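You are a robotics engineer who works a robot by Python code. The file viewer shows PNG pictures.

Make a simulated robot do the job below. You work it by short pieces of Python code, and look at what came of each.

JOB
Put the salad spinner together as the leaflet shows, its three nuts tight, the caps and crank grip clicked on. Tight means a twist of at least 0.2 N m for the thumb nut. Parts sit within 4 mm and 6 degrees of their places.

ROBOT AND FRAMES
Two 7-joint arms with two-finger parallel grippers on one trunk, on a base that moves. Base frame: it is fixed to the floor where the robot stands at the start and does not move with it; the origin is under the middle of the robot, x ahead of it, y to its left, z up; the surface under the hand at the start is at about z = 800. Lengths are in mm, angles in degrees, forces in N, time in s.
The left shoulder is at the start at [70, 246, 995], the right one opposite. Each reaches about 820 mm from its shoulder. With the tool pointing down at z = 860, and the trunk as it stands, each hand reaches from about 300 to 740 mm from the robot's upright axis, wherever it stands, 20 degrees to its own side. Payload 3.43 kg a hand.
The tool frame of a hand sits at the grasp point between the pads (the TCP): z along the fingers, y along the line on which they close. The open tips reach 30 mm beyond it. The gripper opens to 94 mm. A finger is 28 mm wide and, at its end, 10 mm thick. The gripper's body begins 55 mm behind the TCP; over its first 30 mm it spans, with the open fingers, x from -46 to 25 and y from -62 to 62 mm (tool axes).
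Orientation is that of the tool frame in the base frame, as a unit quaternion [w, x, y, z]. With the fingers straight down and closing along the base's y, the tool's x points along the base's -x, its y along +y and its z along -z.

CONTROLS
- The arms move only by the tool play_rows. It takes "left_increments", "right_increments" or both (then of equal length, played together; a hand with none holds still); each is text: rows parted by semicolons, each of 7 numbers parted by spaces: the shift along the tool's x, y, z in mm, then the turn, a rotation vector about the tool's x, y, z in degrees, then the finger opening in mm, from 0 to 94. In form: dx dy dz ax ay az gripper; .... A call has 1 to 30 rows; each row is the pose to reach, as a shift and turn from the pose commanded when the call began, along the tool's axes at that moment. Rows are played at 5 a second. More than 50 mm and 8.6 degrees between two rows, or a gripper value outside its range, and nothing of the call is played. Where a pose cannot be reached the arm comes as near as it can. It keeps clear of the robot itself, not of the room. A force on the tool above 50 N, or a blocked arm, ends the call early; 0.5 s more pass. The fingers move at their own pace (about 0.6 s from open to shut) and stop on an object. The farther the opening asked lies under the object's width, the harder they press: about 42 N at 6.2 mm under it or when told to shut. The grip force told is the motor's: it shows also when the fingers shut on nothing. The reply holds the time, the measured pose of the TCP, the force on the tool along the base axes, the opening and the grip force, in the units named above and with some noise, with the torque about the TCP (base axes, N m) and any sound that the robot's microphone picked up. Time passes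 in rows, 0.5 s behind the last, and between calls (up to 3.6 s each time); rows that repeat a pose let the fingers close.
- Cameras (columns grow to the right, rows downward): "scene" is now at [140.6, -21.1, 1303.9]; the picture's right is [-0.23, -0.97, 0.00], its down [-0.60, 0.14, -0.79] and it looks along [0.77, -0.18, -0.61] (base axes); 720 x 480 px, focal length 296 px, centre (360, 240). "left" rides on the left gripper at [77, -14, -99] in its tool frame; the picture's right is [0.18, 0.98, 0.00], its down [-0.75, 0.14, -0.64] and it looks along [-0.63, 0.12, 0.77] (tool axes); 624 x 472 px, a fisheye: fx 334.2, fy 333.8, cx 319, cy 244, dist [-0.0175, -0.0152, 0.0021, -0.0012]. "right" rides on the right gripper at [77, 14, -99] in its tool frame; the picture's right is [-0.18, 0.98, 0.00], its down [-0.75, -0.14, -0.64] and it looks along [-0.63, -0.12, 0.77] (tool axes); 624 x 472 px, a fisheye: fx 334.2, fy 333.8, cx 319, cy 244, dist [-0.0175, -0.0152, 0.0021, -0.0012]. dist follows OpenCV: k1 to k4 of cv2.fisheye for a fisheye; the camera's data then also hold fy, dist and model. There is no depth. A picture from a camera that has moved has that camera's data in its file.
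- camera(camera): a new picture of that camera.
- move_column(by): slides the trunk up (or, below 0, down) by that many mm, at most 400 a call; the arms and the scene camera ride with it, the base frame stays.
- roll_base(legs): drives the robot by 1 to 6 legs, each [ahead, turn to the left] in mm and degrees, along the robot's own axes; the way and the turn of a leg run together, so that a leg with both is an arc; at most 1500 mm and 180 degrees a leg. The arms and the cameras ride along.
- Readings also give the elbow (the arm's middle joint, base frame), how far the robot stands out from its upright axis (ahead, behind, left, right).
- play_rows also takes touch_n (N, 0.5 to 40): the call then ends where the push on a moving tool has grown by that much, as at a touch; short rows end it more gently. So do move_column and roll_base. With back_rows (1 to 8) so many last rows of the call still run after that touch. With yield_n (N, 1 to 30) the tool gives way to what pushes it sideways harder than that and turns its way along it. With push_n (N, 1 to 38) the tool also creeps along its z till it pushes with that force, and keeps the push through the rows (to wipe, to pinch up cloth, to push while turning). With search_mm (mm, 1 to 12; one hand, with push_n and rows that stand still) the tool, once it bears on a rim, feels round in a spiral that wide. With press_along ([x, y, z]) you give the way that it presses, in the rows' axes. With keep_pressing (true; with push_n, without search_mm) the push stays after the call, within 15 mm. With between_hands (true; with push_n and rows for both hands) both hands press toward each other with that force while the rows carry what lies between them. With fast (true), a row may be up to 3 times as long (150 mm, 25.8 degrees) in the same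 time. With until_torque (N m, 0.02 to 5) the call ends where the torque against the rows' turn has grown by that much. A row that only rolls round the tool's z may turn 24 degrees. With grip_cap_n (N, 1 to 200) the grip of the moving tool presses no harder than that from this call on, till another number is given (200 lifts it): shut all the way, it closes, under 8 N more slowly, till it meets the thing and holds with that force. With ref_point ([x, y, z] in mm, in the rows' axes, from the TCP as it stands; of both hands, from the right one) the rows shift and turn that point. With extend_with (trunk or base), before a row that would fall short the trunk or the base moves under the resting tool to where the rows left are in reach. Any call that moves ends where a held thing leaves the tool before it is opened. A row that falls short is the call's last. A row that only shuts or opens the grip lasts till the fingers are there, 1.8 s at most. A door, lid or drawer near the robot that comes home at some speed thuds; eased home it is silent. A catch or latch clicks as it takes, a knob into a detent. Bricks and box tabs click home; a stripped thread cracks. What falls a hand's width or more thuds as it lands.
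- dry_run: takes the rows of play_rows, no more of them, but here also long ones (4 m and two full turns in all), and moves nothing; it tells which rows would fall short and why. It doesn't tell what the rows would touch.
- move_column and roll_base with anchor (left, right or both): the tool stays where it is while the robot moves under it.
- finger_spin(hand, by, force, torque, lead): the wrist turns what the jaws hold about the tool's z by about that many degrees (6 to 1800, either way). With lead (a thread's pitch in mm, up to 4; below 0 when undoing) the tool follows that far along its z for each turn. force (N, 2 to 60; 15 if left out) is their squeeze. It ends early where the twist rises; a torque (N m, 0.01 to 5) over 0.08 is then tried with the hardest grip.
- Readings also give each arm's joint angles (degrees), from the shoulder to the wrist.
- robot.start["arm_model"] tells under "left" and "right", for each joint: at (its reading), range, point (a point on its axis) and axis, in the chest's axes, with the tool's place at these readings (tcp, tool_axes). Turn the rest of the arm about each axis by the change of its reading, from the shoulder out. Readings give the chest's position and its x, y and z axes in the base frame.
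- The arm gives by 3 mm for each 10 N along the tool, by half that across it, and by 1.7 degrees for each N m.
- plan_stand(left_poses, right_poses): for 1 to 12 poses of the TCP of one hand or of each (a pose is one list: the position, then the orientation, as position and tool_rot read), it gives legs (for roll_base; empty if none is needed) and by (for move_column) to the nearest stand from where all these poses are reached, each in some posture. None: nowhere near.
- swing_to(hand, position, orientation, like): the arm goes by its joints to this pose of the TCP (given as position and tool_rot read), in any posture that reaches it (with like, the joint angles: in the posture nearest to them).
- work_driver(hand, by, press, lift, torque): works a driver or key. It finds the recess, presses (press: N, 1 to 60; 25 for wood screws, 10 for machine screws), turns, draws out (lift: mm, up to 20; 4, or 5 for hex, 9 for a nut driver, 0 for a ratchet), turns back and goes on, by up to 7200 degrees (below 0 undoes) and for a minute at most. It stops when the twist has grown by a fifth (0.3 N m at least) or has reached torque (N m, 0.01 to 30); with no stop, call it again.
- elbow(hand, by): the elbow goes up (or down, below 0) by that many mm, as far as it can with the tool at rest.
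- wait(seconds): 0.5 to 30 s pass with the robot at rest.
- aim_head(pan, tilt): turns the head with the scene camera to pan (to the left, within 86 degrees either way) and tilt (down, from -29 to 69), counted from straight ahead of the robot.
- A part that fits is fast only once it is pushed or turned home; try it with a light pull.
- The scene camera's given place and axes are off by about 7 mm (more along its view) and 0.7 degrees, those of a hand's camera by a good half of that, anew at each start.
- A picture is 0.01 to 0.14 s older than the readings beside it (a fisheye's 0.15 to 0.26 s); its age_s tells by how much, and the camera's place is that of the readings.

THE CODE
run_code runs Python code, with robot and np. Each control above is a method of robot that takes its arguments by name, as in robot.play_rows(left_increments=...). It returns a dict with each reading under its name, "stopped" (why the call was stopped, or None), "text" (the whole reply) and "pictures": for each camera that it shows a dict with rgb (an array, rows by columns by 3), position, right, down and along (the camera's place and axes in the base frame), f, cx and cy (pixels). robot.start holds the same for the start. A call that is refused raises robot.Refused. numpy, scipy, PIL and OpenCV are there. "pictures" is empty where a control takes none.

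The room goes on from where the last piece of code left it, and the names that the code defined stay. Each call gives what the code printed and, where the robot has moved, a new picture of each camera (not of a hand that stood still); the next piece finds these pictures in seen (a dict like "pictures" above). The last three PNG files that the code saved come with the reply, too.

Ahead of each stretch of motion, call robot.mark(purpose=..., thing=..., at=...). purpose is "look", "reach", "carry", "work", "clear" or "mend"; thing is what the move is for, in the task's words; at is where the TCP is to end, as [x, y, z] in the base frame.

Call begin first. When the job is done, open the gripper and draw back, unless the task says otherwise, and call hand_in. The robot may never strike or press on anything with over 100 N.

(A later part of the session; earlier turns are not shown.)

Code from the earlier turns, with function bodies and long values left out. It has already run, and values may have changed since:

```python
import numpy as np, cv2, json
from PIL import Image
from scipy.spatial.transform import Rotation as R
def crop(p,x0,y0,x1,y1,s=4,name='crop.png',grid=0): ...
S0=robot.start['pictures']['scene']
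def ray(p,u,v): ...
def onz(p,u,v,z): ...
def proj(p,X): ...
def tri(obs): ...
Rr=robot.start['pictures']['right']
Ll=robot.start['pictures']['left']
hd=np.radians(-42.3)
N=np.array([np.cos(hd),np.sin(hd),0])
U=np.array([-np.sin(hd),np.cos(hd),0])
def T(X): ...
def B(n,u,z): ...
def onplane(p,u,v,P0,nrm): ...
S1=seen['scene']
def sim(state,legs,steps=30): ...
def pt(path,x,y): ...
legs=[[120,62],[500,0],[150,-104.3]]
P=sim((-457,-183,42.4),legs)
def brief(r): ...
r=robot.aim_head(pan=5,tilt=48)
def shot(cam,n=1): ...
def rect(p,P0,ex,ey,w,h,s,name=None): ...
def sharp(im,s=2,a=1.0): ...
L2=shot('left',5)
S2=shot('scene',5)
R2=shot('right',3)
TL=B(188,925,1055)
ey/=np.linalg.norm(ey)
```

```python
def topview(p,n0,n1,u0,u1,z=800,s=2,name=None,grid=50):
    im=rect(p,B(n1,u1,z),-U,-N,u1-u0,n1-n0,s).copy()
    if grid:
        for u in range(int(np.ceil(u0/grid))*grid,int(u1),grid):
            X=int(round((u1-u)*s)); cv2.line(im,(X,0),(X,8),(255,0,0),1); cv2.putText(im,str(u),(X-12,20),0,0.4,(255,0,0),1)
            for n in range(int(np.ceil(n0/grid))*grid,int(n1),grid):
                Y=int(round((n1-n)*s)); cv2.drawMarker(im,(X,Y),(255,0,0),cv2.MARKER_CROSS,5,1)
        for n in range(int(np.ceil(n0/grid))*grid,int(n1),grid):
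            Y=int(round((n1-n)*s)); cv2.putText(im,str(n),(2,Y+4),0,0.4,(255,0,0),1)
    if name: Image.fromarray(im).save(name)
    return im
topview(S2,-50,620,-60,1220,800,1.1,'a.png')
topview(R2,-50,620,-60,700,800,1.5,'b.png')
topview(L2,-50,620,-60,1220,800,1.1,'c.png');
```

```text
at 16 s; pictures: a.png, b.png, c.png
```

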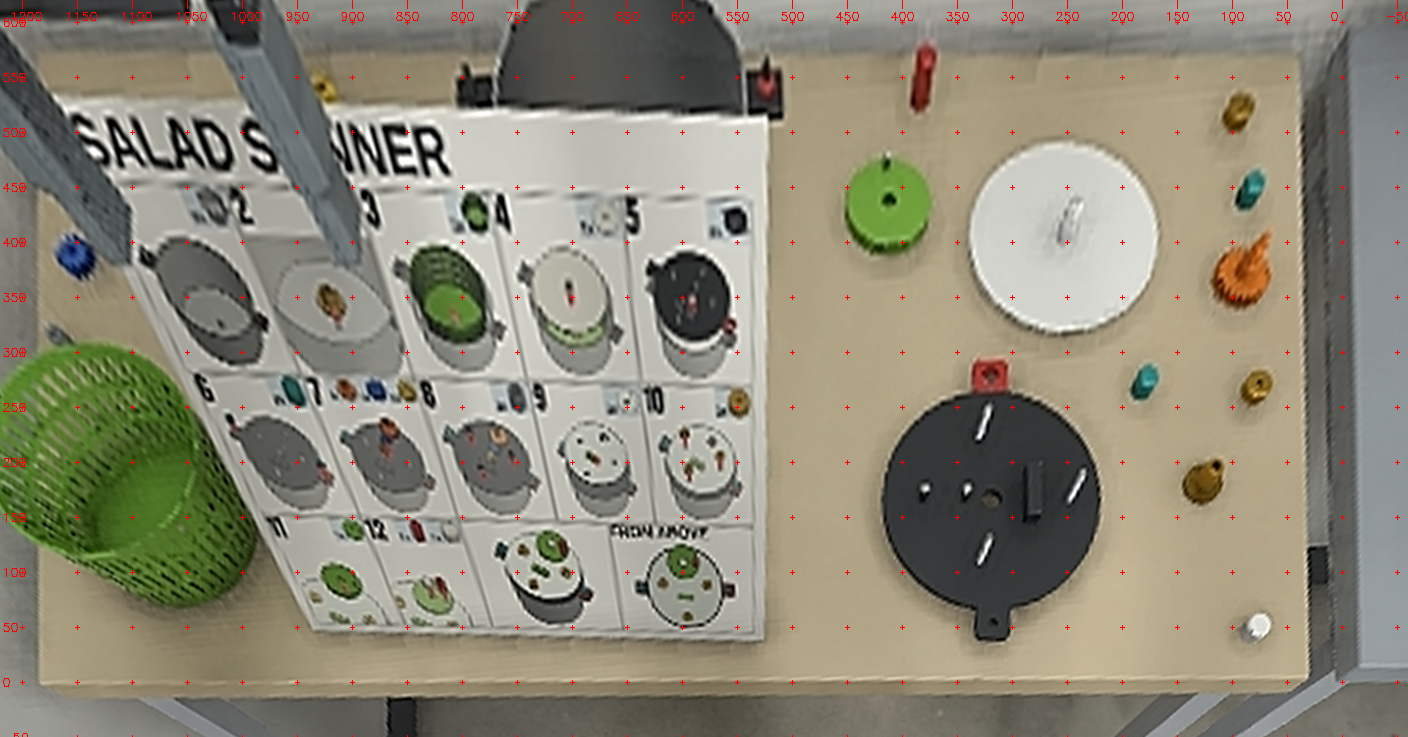

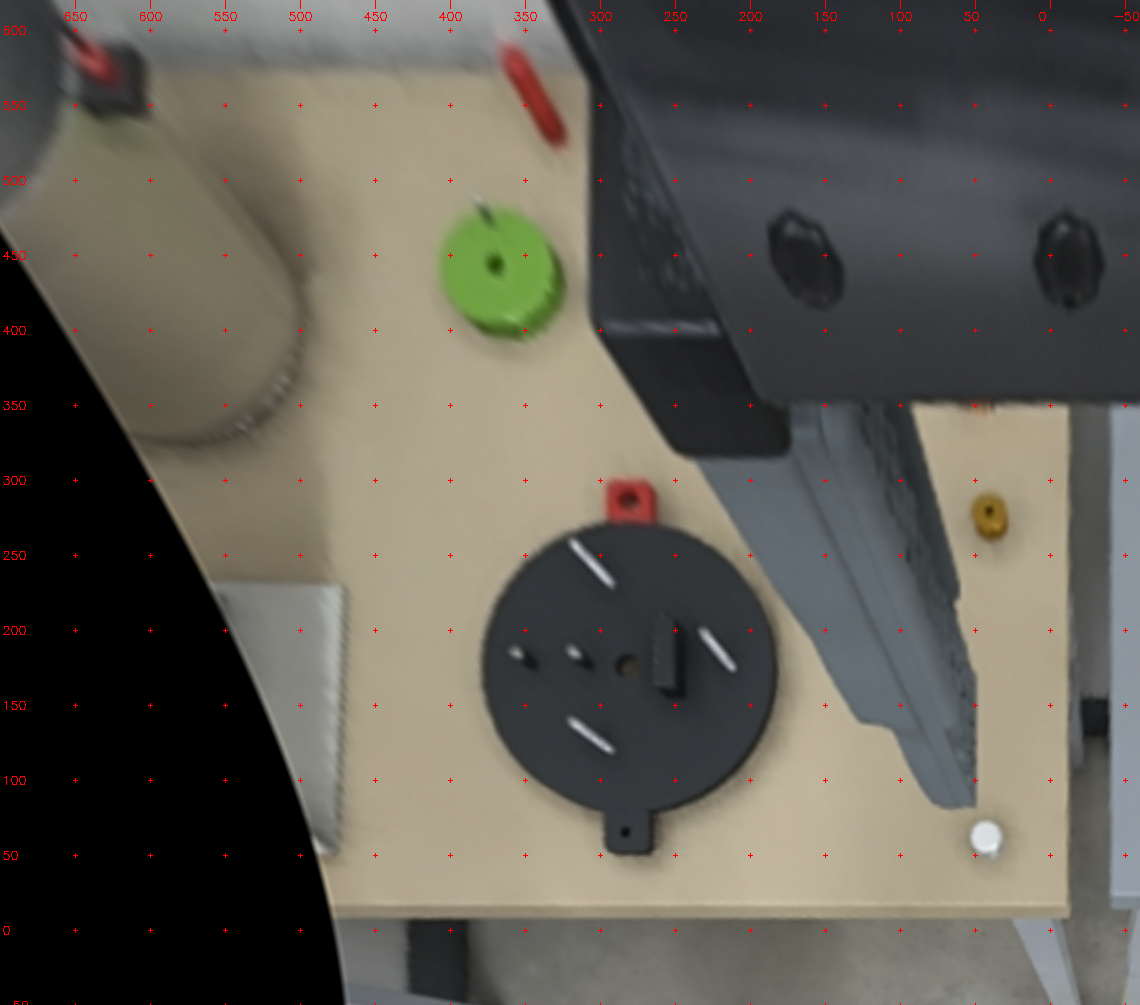

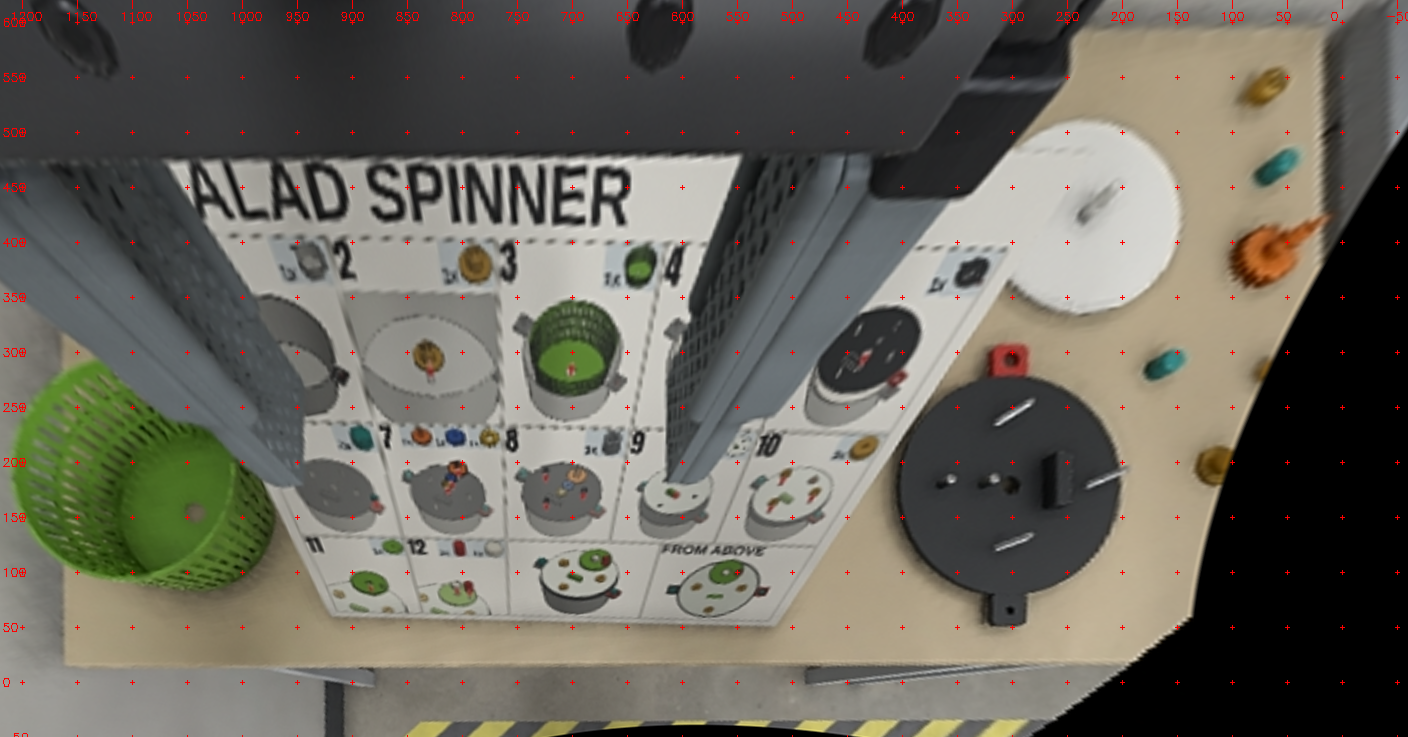

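```python
def lab(im): return cv2.cvtColor(np.asarray(im).astype(np.uint8),cv2.COLOR_RGB2LAB).astype(float)
def blob(p,u,v,r,mode='chroma',frac=0.5,up=4):
    im=np.asarray(p['rgb']); x0=int(max(0,round(u)-r)); y0=int(max(0,round(v)-r)); x1=int(min(im.shape[1],round(u)+r+1)); y1=int(min(im.shape[0],round(v)+r+1))
    c=cv2.resize(im[y0:y1,x0:x1],None,fx=up,fy=up,interpolation=cv2.INTER_CUBIC); l=lab(c)
    ring=np.concatenate([l[0],l[-1],l[:,0],l[:,-1]]); bg=np.median(ring,0)
    if mode=='chroma': d=np.hypot(l[...,1]-bg[1],l[...,2]-bg[2])
    elif mode=='all': d=np.linalg.norm((l-bg)*[0.4,1,1],axis=2)
    elif mode=='dark': d=bg[0]-l[...,0]
    elif mode=='light': d=l[...,0]-bg[0]
    cy,cx=int((v-y0+.5)*up),int((u-x0+.5)*up); k=max(2,r//2)*up
    pk=np.percentile(d[max(0,cy-k):cy+k,max(0,cx-k):cx+k],92)
    m=(d>frac*pk).astype(np.uint8); n,lb,st,ce=cv2.connectedComponentsWithStats(m)
    i=1+np.argmin([np.hypot(*(ce[j]-[cx,cy]))-0.5*np.sqrt(st[j,4]) for j in range(1,n)])
    cs,_=cv2.findContours((lb==i).astype(np.uint8),cv2.RETR_EXTERNAL,cv2.CHAIN_APPROX_NONE); M=cv2.moments(cv2.convexHull(cs[0]))
    return (M['m10']/M['m00']+.5)/up-.5+x0,(M['m01']/M['m00']+.5)/up-.5+y0
def sheet(items,name,r=14,s=6,cols=8):
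    tiles=[]
    for lbl,p,u,v in items:
        M=np.array([[1/s,0,u-r+0.5/s],[0,1/s,v-r+0.5/s]])
        t=cv2.warpAffine(np.asarray(p['rgb']),M,(2*r*s,2*r*s),flags=cv2.INTER_CUBIC|cv2.WARP_INVERSE_MAP)
        cv2.drawMarker(t,(r*s,r*s),(255,0,255),cv2.MARKER_CROSS,9,1); cv2.putText(t,lbl,(2,12),0,0.42,(255,0,0),1); tiles.append(t)
    while len(tiles)%cols: tiles.append(np.zeros_like(tiles[0]))
    Image.fromarray(np.vstack([np.hstack(tiles[i:i+cols]) for i in range(0,len(tiles),cols)])).save(name)
PIC=dict(S0=('scene',S0),S1=('scene',S1),S2=('scene',S2),R0=('right',Rr),L0=('left',Ll),R2=('right',R2),L2=('left',L2))
OBS=[]
raw=[('teal1','S0',384.5,238.5,8,'chroma'),('teal1','S1',660,188.5,11,'chroma'),('teal1','S2',496,243,8,'chroma'),('teal1','R0',536,314,9,'chroma'),('teal1','L0',11,242,9,'chroma'),('teal1','L2',22,182,9,'chroma'),
('teal2','S0',437.5,218,7,'chroma'),('teal2','S2',514,205,6,'chroma'),('teal2','L2',19,240,7,'chroma'),
('nut1','S0',418,250.5,8,'all'),('nut1','S1',696,232,13,'all'),('nut1','S2',532,246,8,'all'),('nut1','R2',405,258,11,'all'),
('nut2','S0',441,206,6,'all'),('nut2','S2',506,191,6,'all'),('nut2','L2',30,261,7,'all'),
('red','S0',365,182,8,'chroma'),('red','S1',701,101,14,'chroma'),('red','S2',421,182,8,'chroma'),('red','R2',518.5,321,10,'chroma'),('red','L0',59,348,9,'chroma'),
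('cap','S0',383,307,9,'light'),('cap','S1',592,254,11,'light'),('cap','S2',559,315,9,'light'),('cap','R2',403,144,12,'light'),('cap','R0',617,189,9,'light'),
('green','S0',343,194.5,14,'chroma'),('green','S1',651,103,22,'chroma'),('green','S2',413,202,14,'chroma'),('green','R2',539,289,18,'chroma'),
('tabhole','S0',294,268.5,3,'light'),('tabhole','S2',457,305,3,'light'),
('rtab','S0',342,223.5,8,'chroma'),('rtab','S1',619,138,11,'chroma'),('rtab','S2',446,238,8,'chroma'),('rtab','R2',524,243,10,'chroma'),('rtab','L2',65,188,10,'chroma')]
for nm,pk,u,v,r_,md in raw:
    try: uu,vv=blob(PIC[pk][1],u,v,r_,md); OBS.append((nm,pk,uu,vv))
    except Exception as e: print(nm,pk,e)
sheet([(f'{a} {b}',PIC[b][1],u,v) for a,b,u,v in OBS],'a.png')
sheet([('S0',S0,398,334),('S1',S1,575,292),('S2',S2,584,335),('R2',R2,361,114),('R0',Rr,620,140),('S0',S0,97,194),('S2',S2,111,294),('L2',L2,558,130),('S0',S0,231,247),('S1',S1,480,96),('S2',S2,371,304),('L2',L2,151,60),('S0',S0,143,206),('S2',S2,212,288),('L2',L2,432,106),('L2',L2,73,250),('S0',S0,251,138),('S2',S2,381,185)],'b.png',r=10,s=10,cols=6)
```

```text
at 16 s; pictures: a.png, b.png
```

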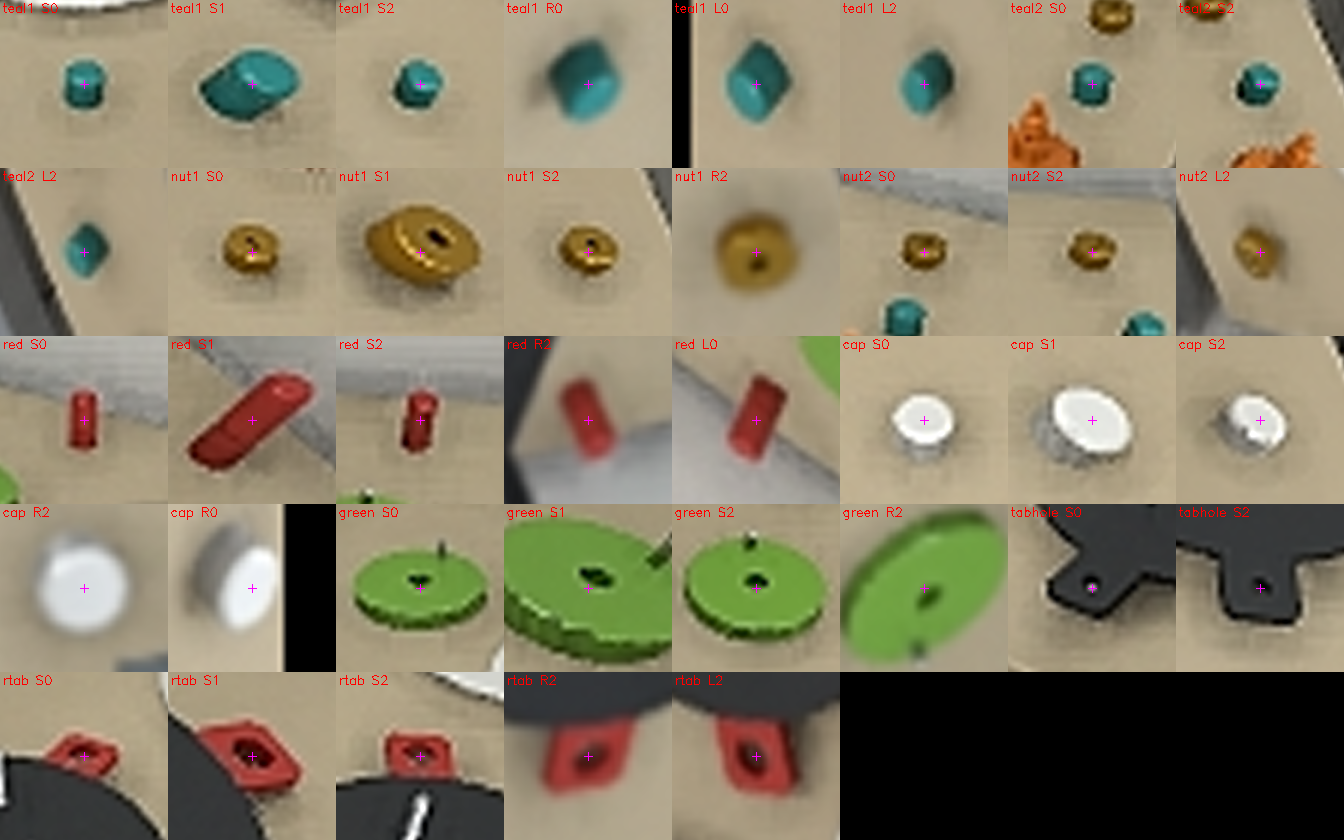

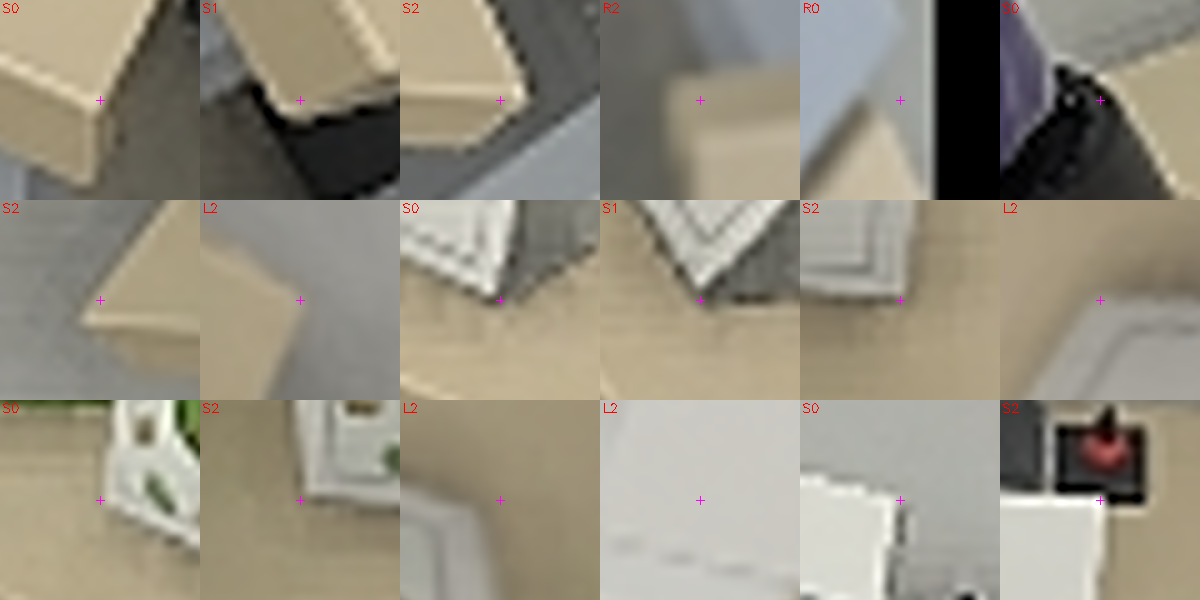

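```python
from scipy.optimize import least_squares
OBS+=[('cFR','S0',398,335),('cFR','S1',584,288.5),('cFR','S2',586.7,335.2),('cFR','R2',359.5,118),('cFL','S2',109.3,296.2),('cFL','L2',558.3,130.8),
('lfR','S0',230.7,247),('lfR','S1',480,95.3),('lfR','S2',371.3,303.7),('lfR','L2',150.5,59.8),('lfL','S0',143.2,206.2),('lfL','S2',212.3,287.6),('lfL','L2',430,106.5),('lfTR','S0',250.8,138),('lfTR','S2',381.5,184.7)]
CAL={'scene':np.zeros(6),'left':np.zeros(6),'right':np.zeros(6)}
def fix(p,c):
    if isinstance(c,str): c=CAL[c]
    M=np.stack([p['right'],p['down'],p['along']],1); Uu,_,Vt=np.linalg.svd(M); M=Uu@Vt
    q=dict(p); q['position']=np.array(p['position'])+M@c[:3]; M2=M@R.from_rotvec(np.radians(c[3:6])).as_matrix()
    q['right'],q['down'],q['along']=M2[:,0],M2[:,1],M2[:,2]; return q
PTS={}
def BA(verbose=True,extra=None,sig=0.6,pic_t=0.6,pic_r=0.08):
    names=sorted({o[0] for o in OBS}); names=[n for n in names if sum(o[0]==n for o in OBS)>=2]
    ob=[o for o in OBS if o[0] in names]; pks=sorted({o[1] for o in ob}); cams=['scene','left','right']
    X0=[tri([(fix(PIC[o[1]][1],PIC[o[1]][0]),o[2],o[3]) for o in ob if o[0]==n])[0] for n in names]
    x0=np.concatenate([CAL[c] for c in cams]+[np.zeros(6*len(pks))]+X0)
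    pri={'scene':np.array([5,5,8,.6,.6,.6]),'left':np.array([3,3,5,.35,.35,.35]),'right':np.array([3,3,5,.35,.35,.35])}
    idx={k:[i for i,o in enumerate(ob) if o[1]==k] for k in pks}; pi=np.array([names.index(o[0]) for o in ob]); uv=np.array([o[2:4] for o in ob]); sg=np.array([o[4] if len(o)>4 else sig for o in ob])
    def f(x,raw=False):
        cal={c:x[6*i:6*i+6] for i,c in enumerate(cams)}; dp=x[18:18+6*len(pks)].reshape(-1,6); X=x[18+6*len(pks):].reshape(-1,3)
        e=np.zeros((len(ob),2))
        for j,k in enumerate(pks):
            q=fix(PIC[k][1],cal[PIC[k][0]]+dp[j]); e[idx[k]]=np.atleast_2d(proj(q,X[pi[idx[k]]]))-uv[idx[k]]
        if raw: return e,cal,dp,X
        res=[(e/sg[:,None]).ravel()]+[cal[c]/pri[c] for c in cams]+[(dp/np.array([pic_t]*3+[pic_r]*3)).ravel()]
        if extra: res.append(extra(cal,dict(zip(names,X))))
        return np.concatenate(res)
    s=least_squares(f,x0,loss='soft_l1',f_scale=2.0)
    e,cal,dp,X=f(s.x,True); cov=np.linalg.inv(s.J.T@s.J) if hasattr(s,'J') else np.linalg.inv(s.jac.T@s.jac); sd=np.sqrt(np.diag(cov))
    for i,c in enumerate(cams):
        CAL[c]=cal[c].copy()
        if verbose: print(c,np.round(cal[c],2).tolist(),'sd',np.round(sd[6*i:6*i+6],2).tolist())
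    for i,n in enumerate(names):
        PTS[n]=X[i].copy()
        if verbose: print(n,T(X[i]),'sd',sd[18+6*len(pks)+3*i:][:3],'maxres',np.abs(e[pi==i]).max().round(1))
    print('rms',np.sqrt((e**2).mean()))
    for o,ee in zip(ob,e):
        if np.abs(ee).max()>1.8: print('  big',o[:2],ee)
BA()
```

```text
scene [5.83, 0.29, 2.42, 0.35, 0.52, -0.26] sd [2.31, 2.7, 2.73, 0.2, 0.15, 0.14]
left [2.25, 0.24, 3.03, -0.02, 0.38, 0.1] sd [2.5, 2.36, 2.96, 0.25, 0.21, 0.18]
right [2.05, 0.21, -5.46, -0.11, 0.36, -0.17] sd [2.07, 2.1, 3.48, 0.24, 0.24, 0.21]
cFL [  20.9 1199.1  766.7] sd [7.3 4.9 8.6] maxres 0.1
cFR [ 25.3  -4.6 775.1] sd [1.7 1.6 3.5] maxres 0.4
cap [ 67.7  50.9 787.6] sd [1.5 1.5 3.1] maxres 0.3
green [464.4 395.3 783.1] sd [3.9 2.2 4.5] maxres 0.1
lfL [ 63.1 931.7 782.9] sd [3.3 2.8 5.2] maxres 0.4
lfR [ 56.1 513.9 780.4] sd [2.  1.9 3.7] maxres 0.3
lfTR [ 205.4  510.8 1041. ] sd [2.7 2.2 3.7] maxres 0.2
nut1 [293.8  49.8 783.3] sd [2.4 2.  3.9] maxres 0.6
nut2 [554.7  65.4 783.7] sd [2.7 3.1 4.4] maxres 0.1
red [572.9 364.1 793.7] sd [4.3 2.5 4.5] maxres 0.2
rtab [301.5 301.2 786.2] sd [2.  1.7 3.7] maxres 0.1
tabhole [ 69.5 300.  784.9] sd [2.2 2.1 3.9] maxres 0.3
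teal1 [298.8 154.7 784.1] sd [1.8 1.5 3.4] maxres 0.2
teal2 [480.6  53.6 785.1] sd [2.5 2.9 4.3] maxres 0.1
rms 0.1525711845691123
at 16 s; pictures: none, as the robot has not moved
```

```python
def base_state(r):
    ax=np.array(r['chest axes']); c=T(r['chest position']); return c[0],c[1],np.degrees(np.arctan2(ax[1,0],ax[0,0])-hd) if abs(np.arctan2(ax[1,0],ax[0,0])-hd)<1 else np.degrees(np.arctan2(ax[0,1],ax[0,0])-hd)
print(r['chest axes'],base_state(r), r['time_s'])
legs=[[163,28],[165,-28.3]]
print(sim(base_state(r),legs)[-1])
t0=r['time_s']
robot.mark(purpose='reach',thing='working stand before the bowl',at=list(B(266,22,1121)))
r=robot.roll_base(legs=legs); print(r['text']); print(base_state(r))
```

```text
[[0.743, -0.6693, -0.0001], [0.6693, 0.743, 0.0001], [0.0001, -0.0002, 1.0]] (np.float64(-469.12098319740005), np.float64(510.35673124188816), np.float64(0.2872350796245088)) 15.5
[-154.3  590.1   -0. ]
time_s: 19.2
left_position: [1289.5, 201.6, 1152.5]
left_tool_rot: [0.0, 0.361, 0.933, 0.0]
left_ft_force: [0.0, -0.9, -0.4]
left_torque: [0.04, -0.03, -0.01]
left_opening: 94.1
left_grasp_force: 0.1
left_joint angles: [155.3, 27.2, 27.3, 90.6, -6.4, -94.6, 53.3]
left_elbow: [1141.7, 501.6, 1383.5]
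right_position: [671.8, -332.9, 1119.6]
right_tool_rot: [-0.001, 0.361, 0.933, 0.0]
right_ft_force: [-0.3, -0.8, -0.7]
right_torque: [0.0, 0.02, -0.04]
right_opening: 94.2
right_grasp_force: 0.1
right_joint angles: [158.2, 13.8, -43.3, 86.0, 29.2, -81.7, -23.5]
right_elbow: [664.7, -8.1, 1403.4]
trunk travel left (down, up): [-735.0, 105.0]
robot x, y, heading: [746.8, 367.5, -42.2]
stands out: [574.0, 272.0, 442.0, 631.0]
chest position: [746.0, 367.3, 1155.1]
chest axes: [[0.7399, -0.6727, -0.0006], [0.6727, 0.7399, 0.0006], [0.0001, -0.0009, 1.0]]
head pan, tilt: [5.1, 48.0]
(np.float64(-152.16078646691693), np.float64(590.6916158722496), np.float64(0.023613071437424804))
at 19 s; pictures: scene, right, left
```

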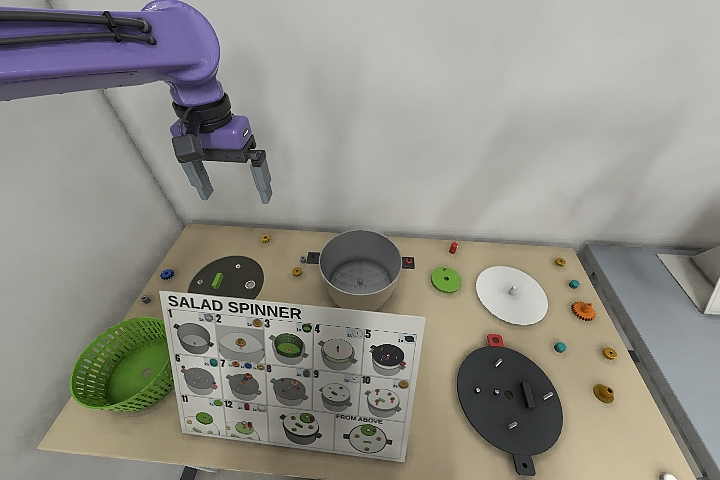

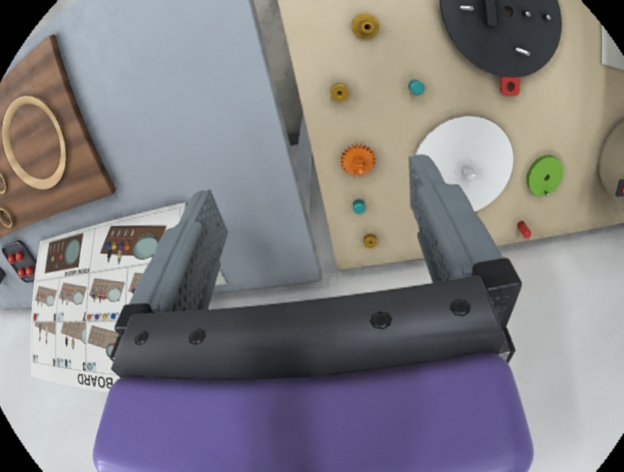

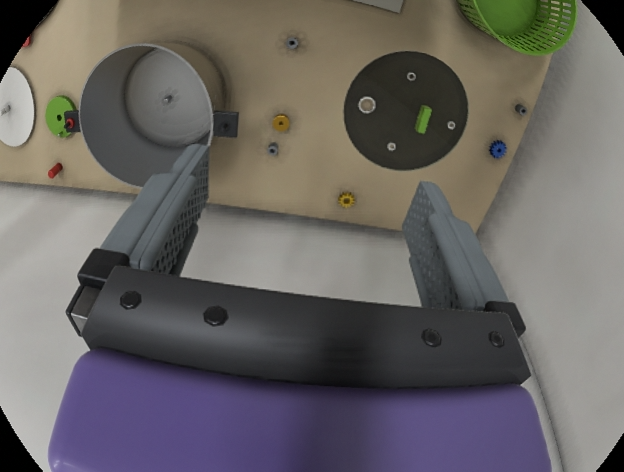

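```python
S3=shot('scene',5); R3=shot('right',5); L3=shot('left',5)
PIC.update(S3=('scene',S3),R3=('right',R3),L3=('left',L3))
crop(S3,130,215,430,325,4.5,'a.png',20); crop(S3,420,230,700,480,4.5,'b.png',20); crop(L3,40,0,600,230,2.5,'c.png',20);
```

```text
at 19 s; pictures: a.png, b.png, c.png
```

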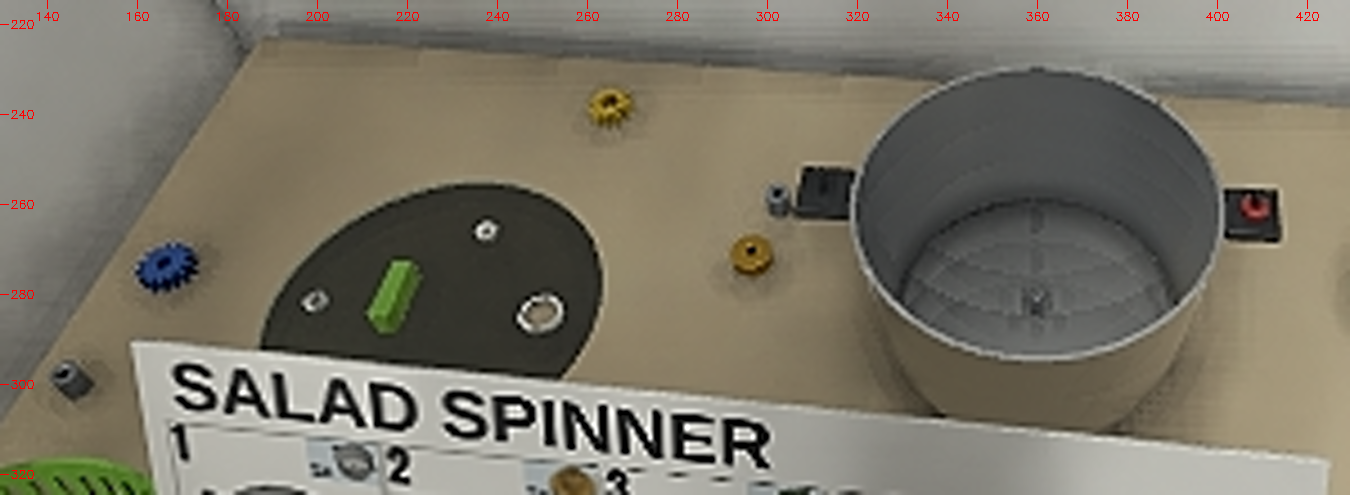

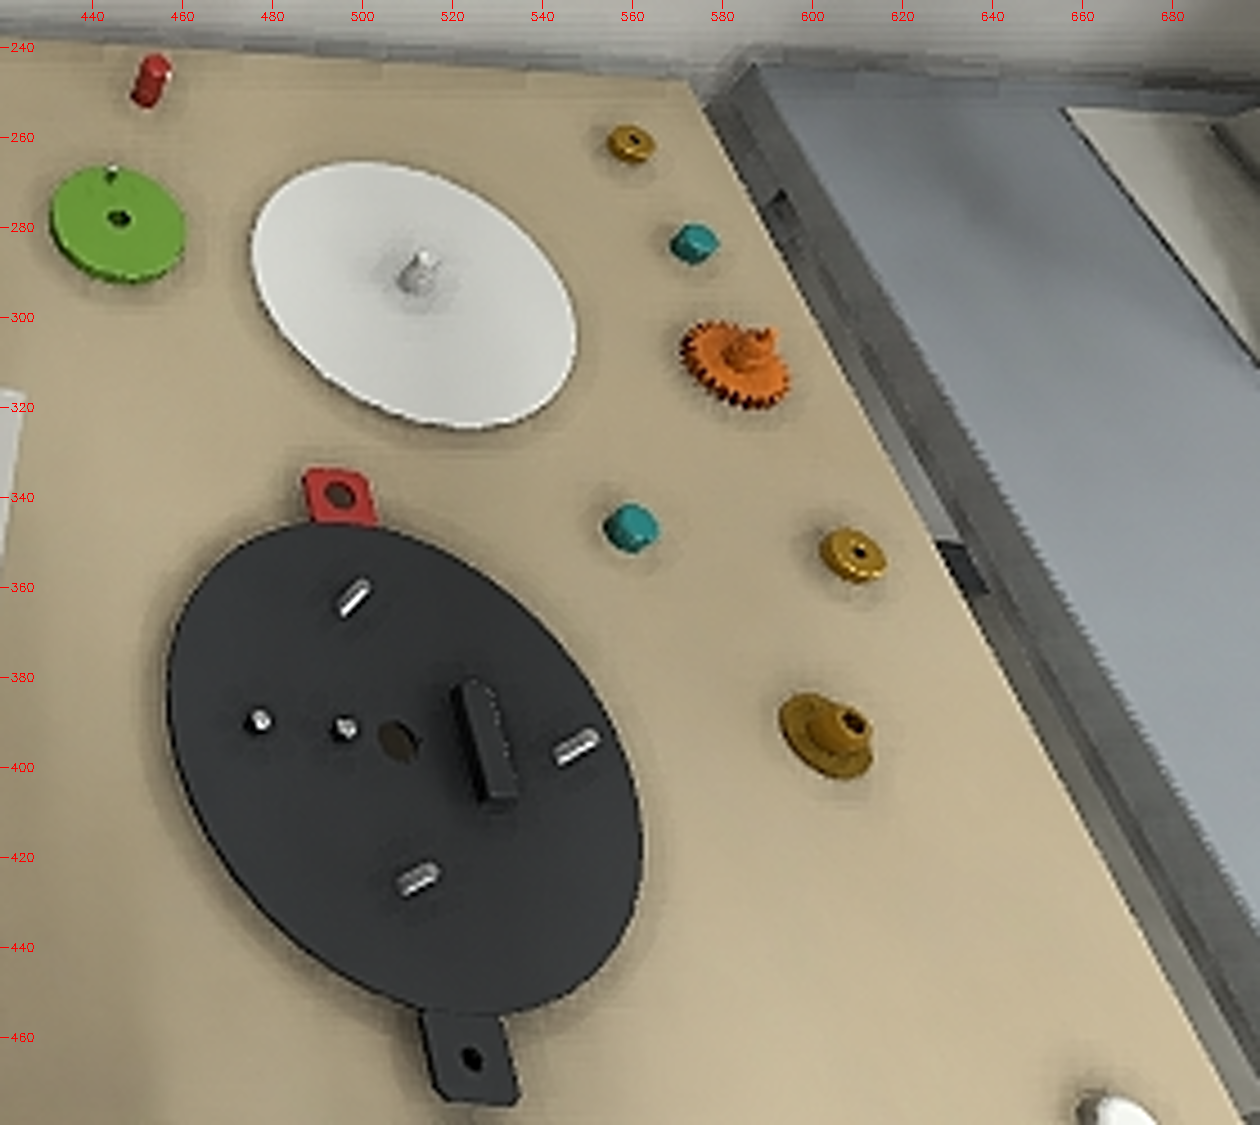

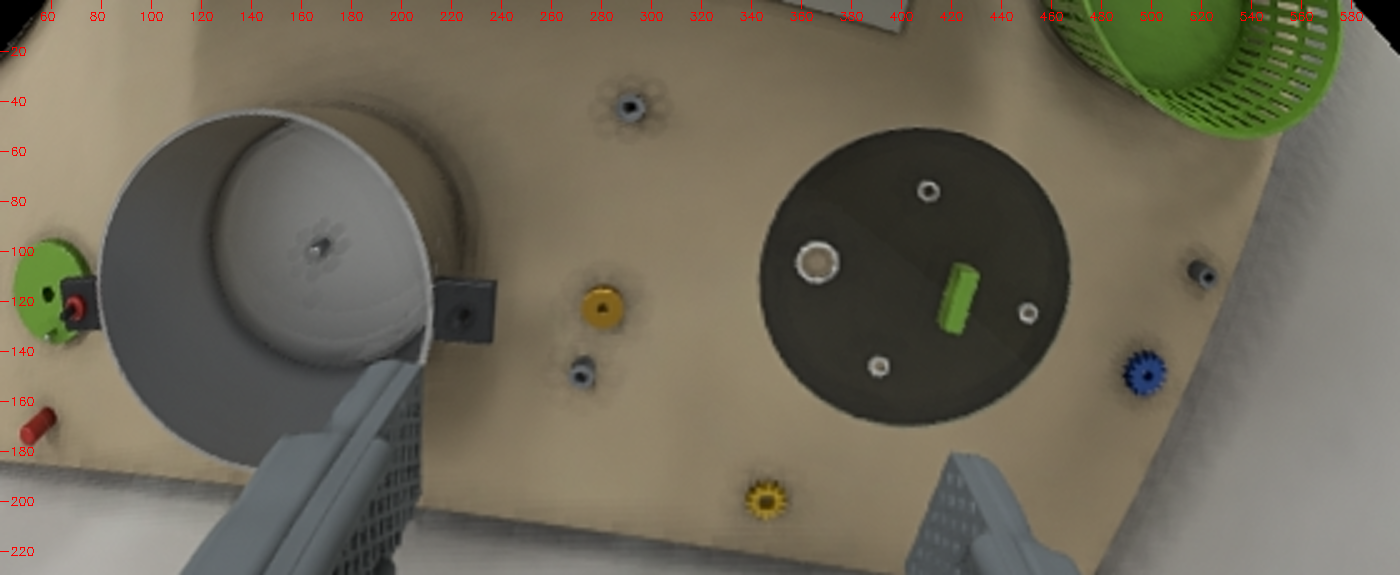

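```python
raw=[('teal1','S3',560,347,10,'chroma'),('teal1','R3',416,87,12,'chroma'),('teal2','S3',574,284,9,'chroma'),('teal2','R3',359,206,11,'chroma'),
('nut1','S3',609,353,11,'all'),('nut1','R3',339,92,13,'all'),('nut2','S3',560,261.5,9,'all'),('nut2','R3',370,241,11,'all'),
('red','S3',453,247.5,9,'chroma'),('red','R3',524,229,12,'chroma'),('red','L3',54.5,170,11,'chroma'),('green','S3',445.5,279,19,'chroma'),('green','R3',545.5,176,25,'chroma'),
('nut3','S3',296.5,271.5,8,'all'),('nut3','L3',280.5,122.5,13,'all'),('yellow','S3',265,238.5,8,'all'),('yellow','L3',346,199.5,13,'all'),('blue','S3',166.5,274,10,'chroma'),('blue','L3',497.5,149,13,'chroma'),('blue','S2',193.5,197.5,8,'chroma'),
('sp1','S3',302.5,259,4,'chroma'),('sp1','L3',272.5,149,10,'chroma'),('sp2','S3',145.5,299,8,'chroma'),('sp2','L3',520.5,109,9,'chroma'),
('cvB','S3',249.5,284,8,'light'),('cvB','L3',366.5,104.5,13,'light'),('cvF','S3',237.5,266,5,'light'),('cvF','L3',391,146,8,'light'),('cvL','S3',199.5,281.5,5,'light'),('cvL','L3',451,125,8,'light'),
('ghole','S3',446,278,5,'dark'),('ghole','R3',547,177,6,'dark'),('ghole','L3',58.5,117.5,5,'dark'),('ghole','S2',413.3,201.3,4,'dark'),('ghole','R2',540,290,5,'dark'),
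('tabhole','S3',524.5,465,5,'dark'),('tabhole','R2',545,136,4,'dark'),('tabhole','L2',51,76,4,'dark')]
def addobs(raw,name='a.png'):
    new=[]
    for nm,pk,u,v,r_,md in raw:
        try: uu,vv=blob(PIC[pk][1],u,v,r_,md) if md else (u,v); new.append((nm,pk,uu,vv))
        except Exception as e: print(nm,pk,e)
    for o in new:
        OBS[:]=[q for q in OBS if q[:2]!=o[:2]]
    OBS.extend(new)
    if name: sheet([(f'{a} {b}',PIC[b][1],u,v) for a,b,u,v in new],name)
addobs(raw); BA()
topview(fix(L3,'left'),150,650,350,1230,777,1.6,'b.png'); topview(fix(R3,'right'),150,650,-30,600,777,2,'c.png');
```

```text
scene [4.77, -0.5, 2.29, 0.4, 0.63, -0.13] sd [2.09, 2.46, 2.58, 0.16, 0.13, 0.12]
left [1.79, 1.32, 2.44, -0.11, 0.33, 0.21] sd [2.25, 2.26, 2.78, 0.22, 0.19, 0.15]
right [2.9, -0.49, -8.6, -0.13, 0.24, -0.05] sd [1.84, 1.99, 3.08, 0.2, 0.21, 0.16]
blue [ 415.4 1151.2  784. ] sd [4.8 2.8 5.8] maxres 0.2
cFL [  22.9 1196.8  770.2] sd [6.6 4.2 7.9] maxres 0.2
cFR [ 24.2  -4.4 776.8] sd [1.6 1.5 3.3] maxres 0.5
cap [ 66.7  50.9 789.3] sd [1.4 1.4 2.9] maxres 0.3
cvB [405.1 915.8 778.9] sd [3.5 2.3 6.9] maxres 0.9
cvF [459.7 969.  784.5] sd [4.7 2.4 7.6] maxres 0.1
cvL [ 401.9 1055.2  778.4] sd [5.  2.7 7.5] maxres 0.9
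ghole [464.7 394.4 789.8] sd [1.8 1.7 3.3] maxres 0.2
green [464.2 393.7 784.9] sd [2.1 1.6 3.5] maxres 0.3
lfL [ 64.6 930.8 785.3] sd [3.  2.4 4.7] maxres 0.4
lfR [ 56.8 513.7 782.2] sd [1.8 1.8 3.3] maxres 0.2
lfTR [ 206.3  510.1 1042.4] sd [2.6 2.  3.4] maxres 0.1
nut1 [293.7  49.1 784.5] sd [1.5 1.4 3.1] maxres 0.5
nut2 [553.9  63.8 785.3] sd [1.8 2.  3.7] maxres 0.1
nut3 [452.5 799.5 787.2] sd [2.8 2.5 6. ] maxres 0.2
red [572.6 362.5 796. ] sd [1.9 1.7 3.4] maxres 0.2
rtab [301.4 300.4 788. ] sd [1.8 1.6 3.2] maxres 0.2
sp1 [498.9 792.7 784.3] sd [3.1 2.8 6.2] maxres 0.0
sp2 [ 334.4 1162.3  786.5] sd [5.1 3.4 7. ] maxres 0.2
tabhole [ 69.2 300.6 789.2] sd [1.5 1.6 3. ] maxres 0.9
teal1 [298.5 153.8 785.7] sd [1.4 1.3 3.1] maxres 0.3
teal2 [480.3  52.2 786.4] sd [1.7 1.8 3.6] maxres 0.2
yellow [567.8 923.1 783.9] sd [5.8 3.1 8.3] maxres 0.1
rms 0.20754611909787288
at 19 s; pictures: a.png, b.png, c.png
```

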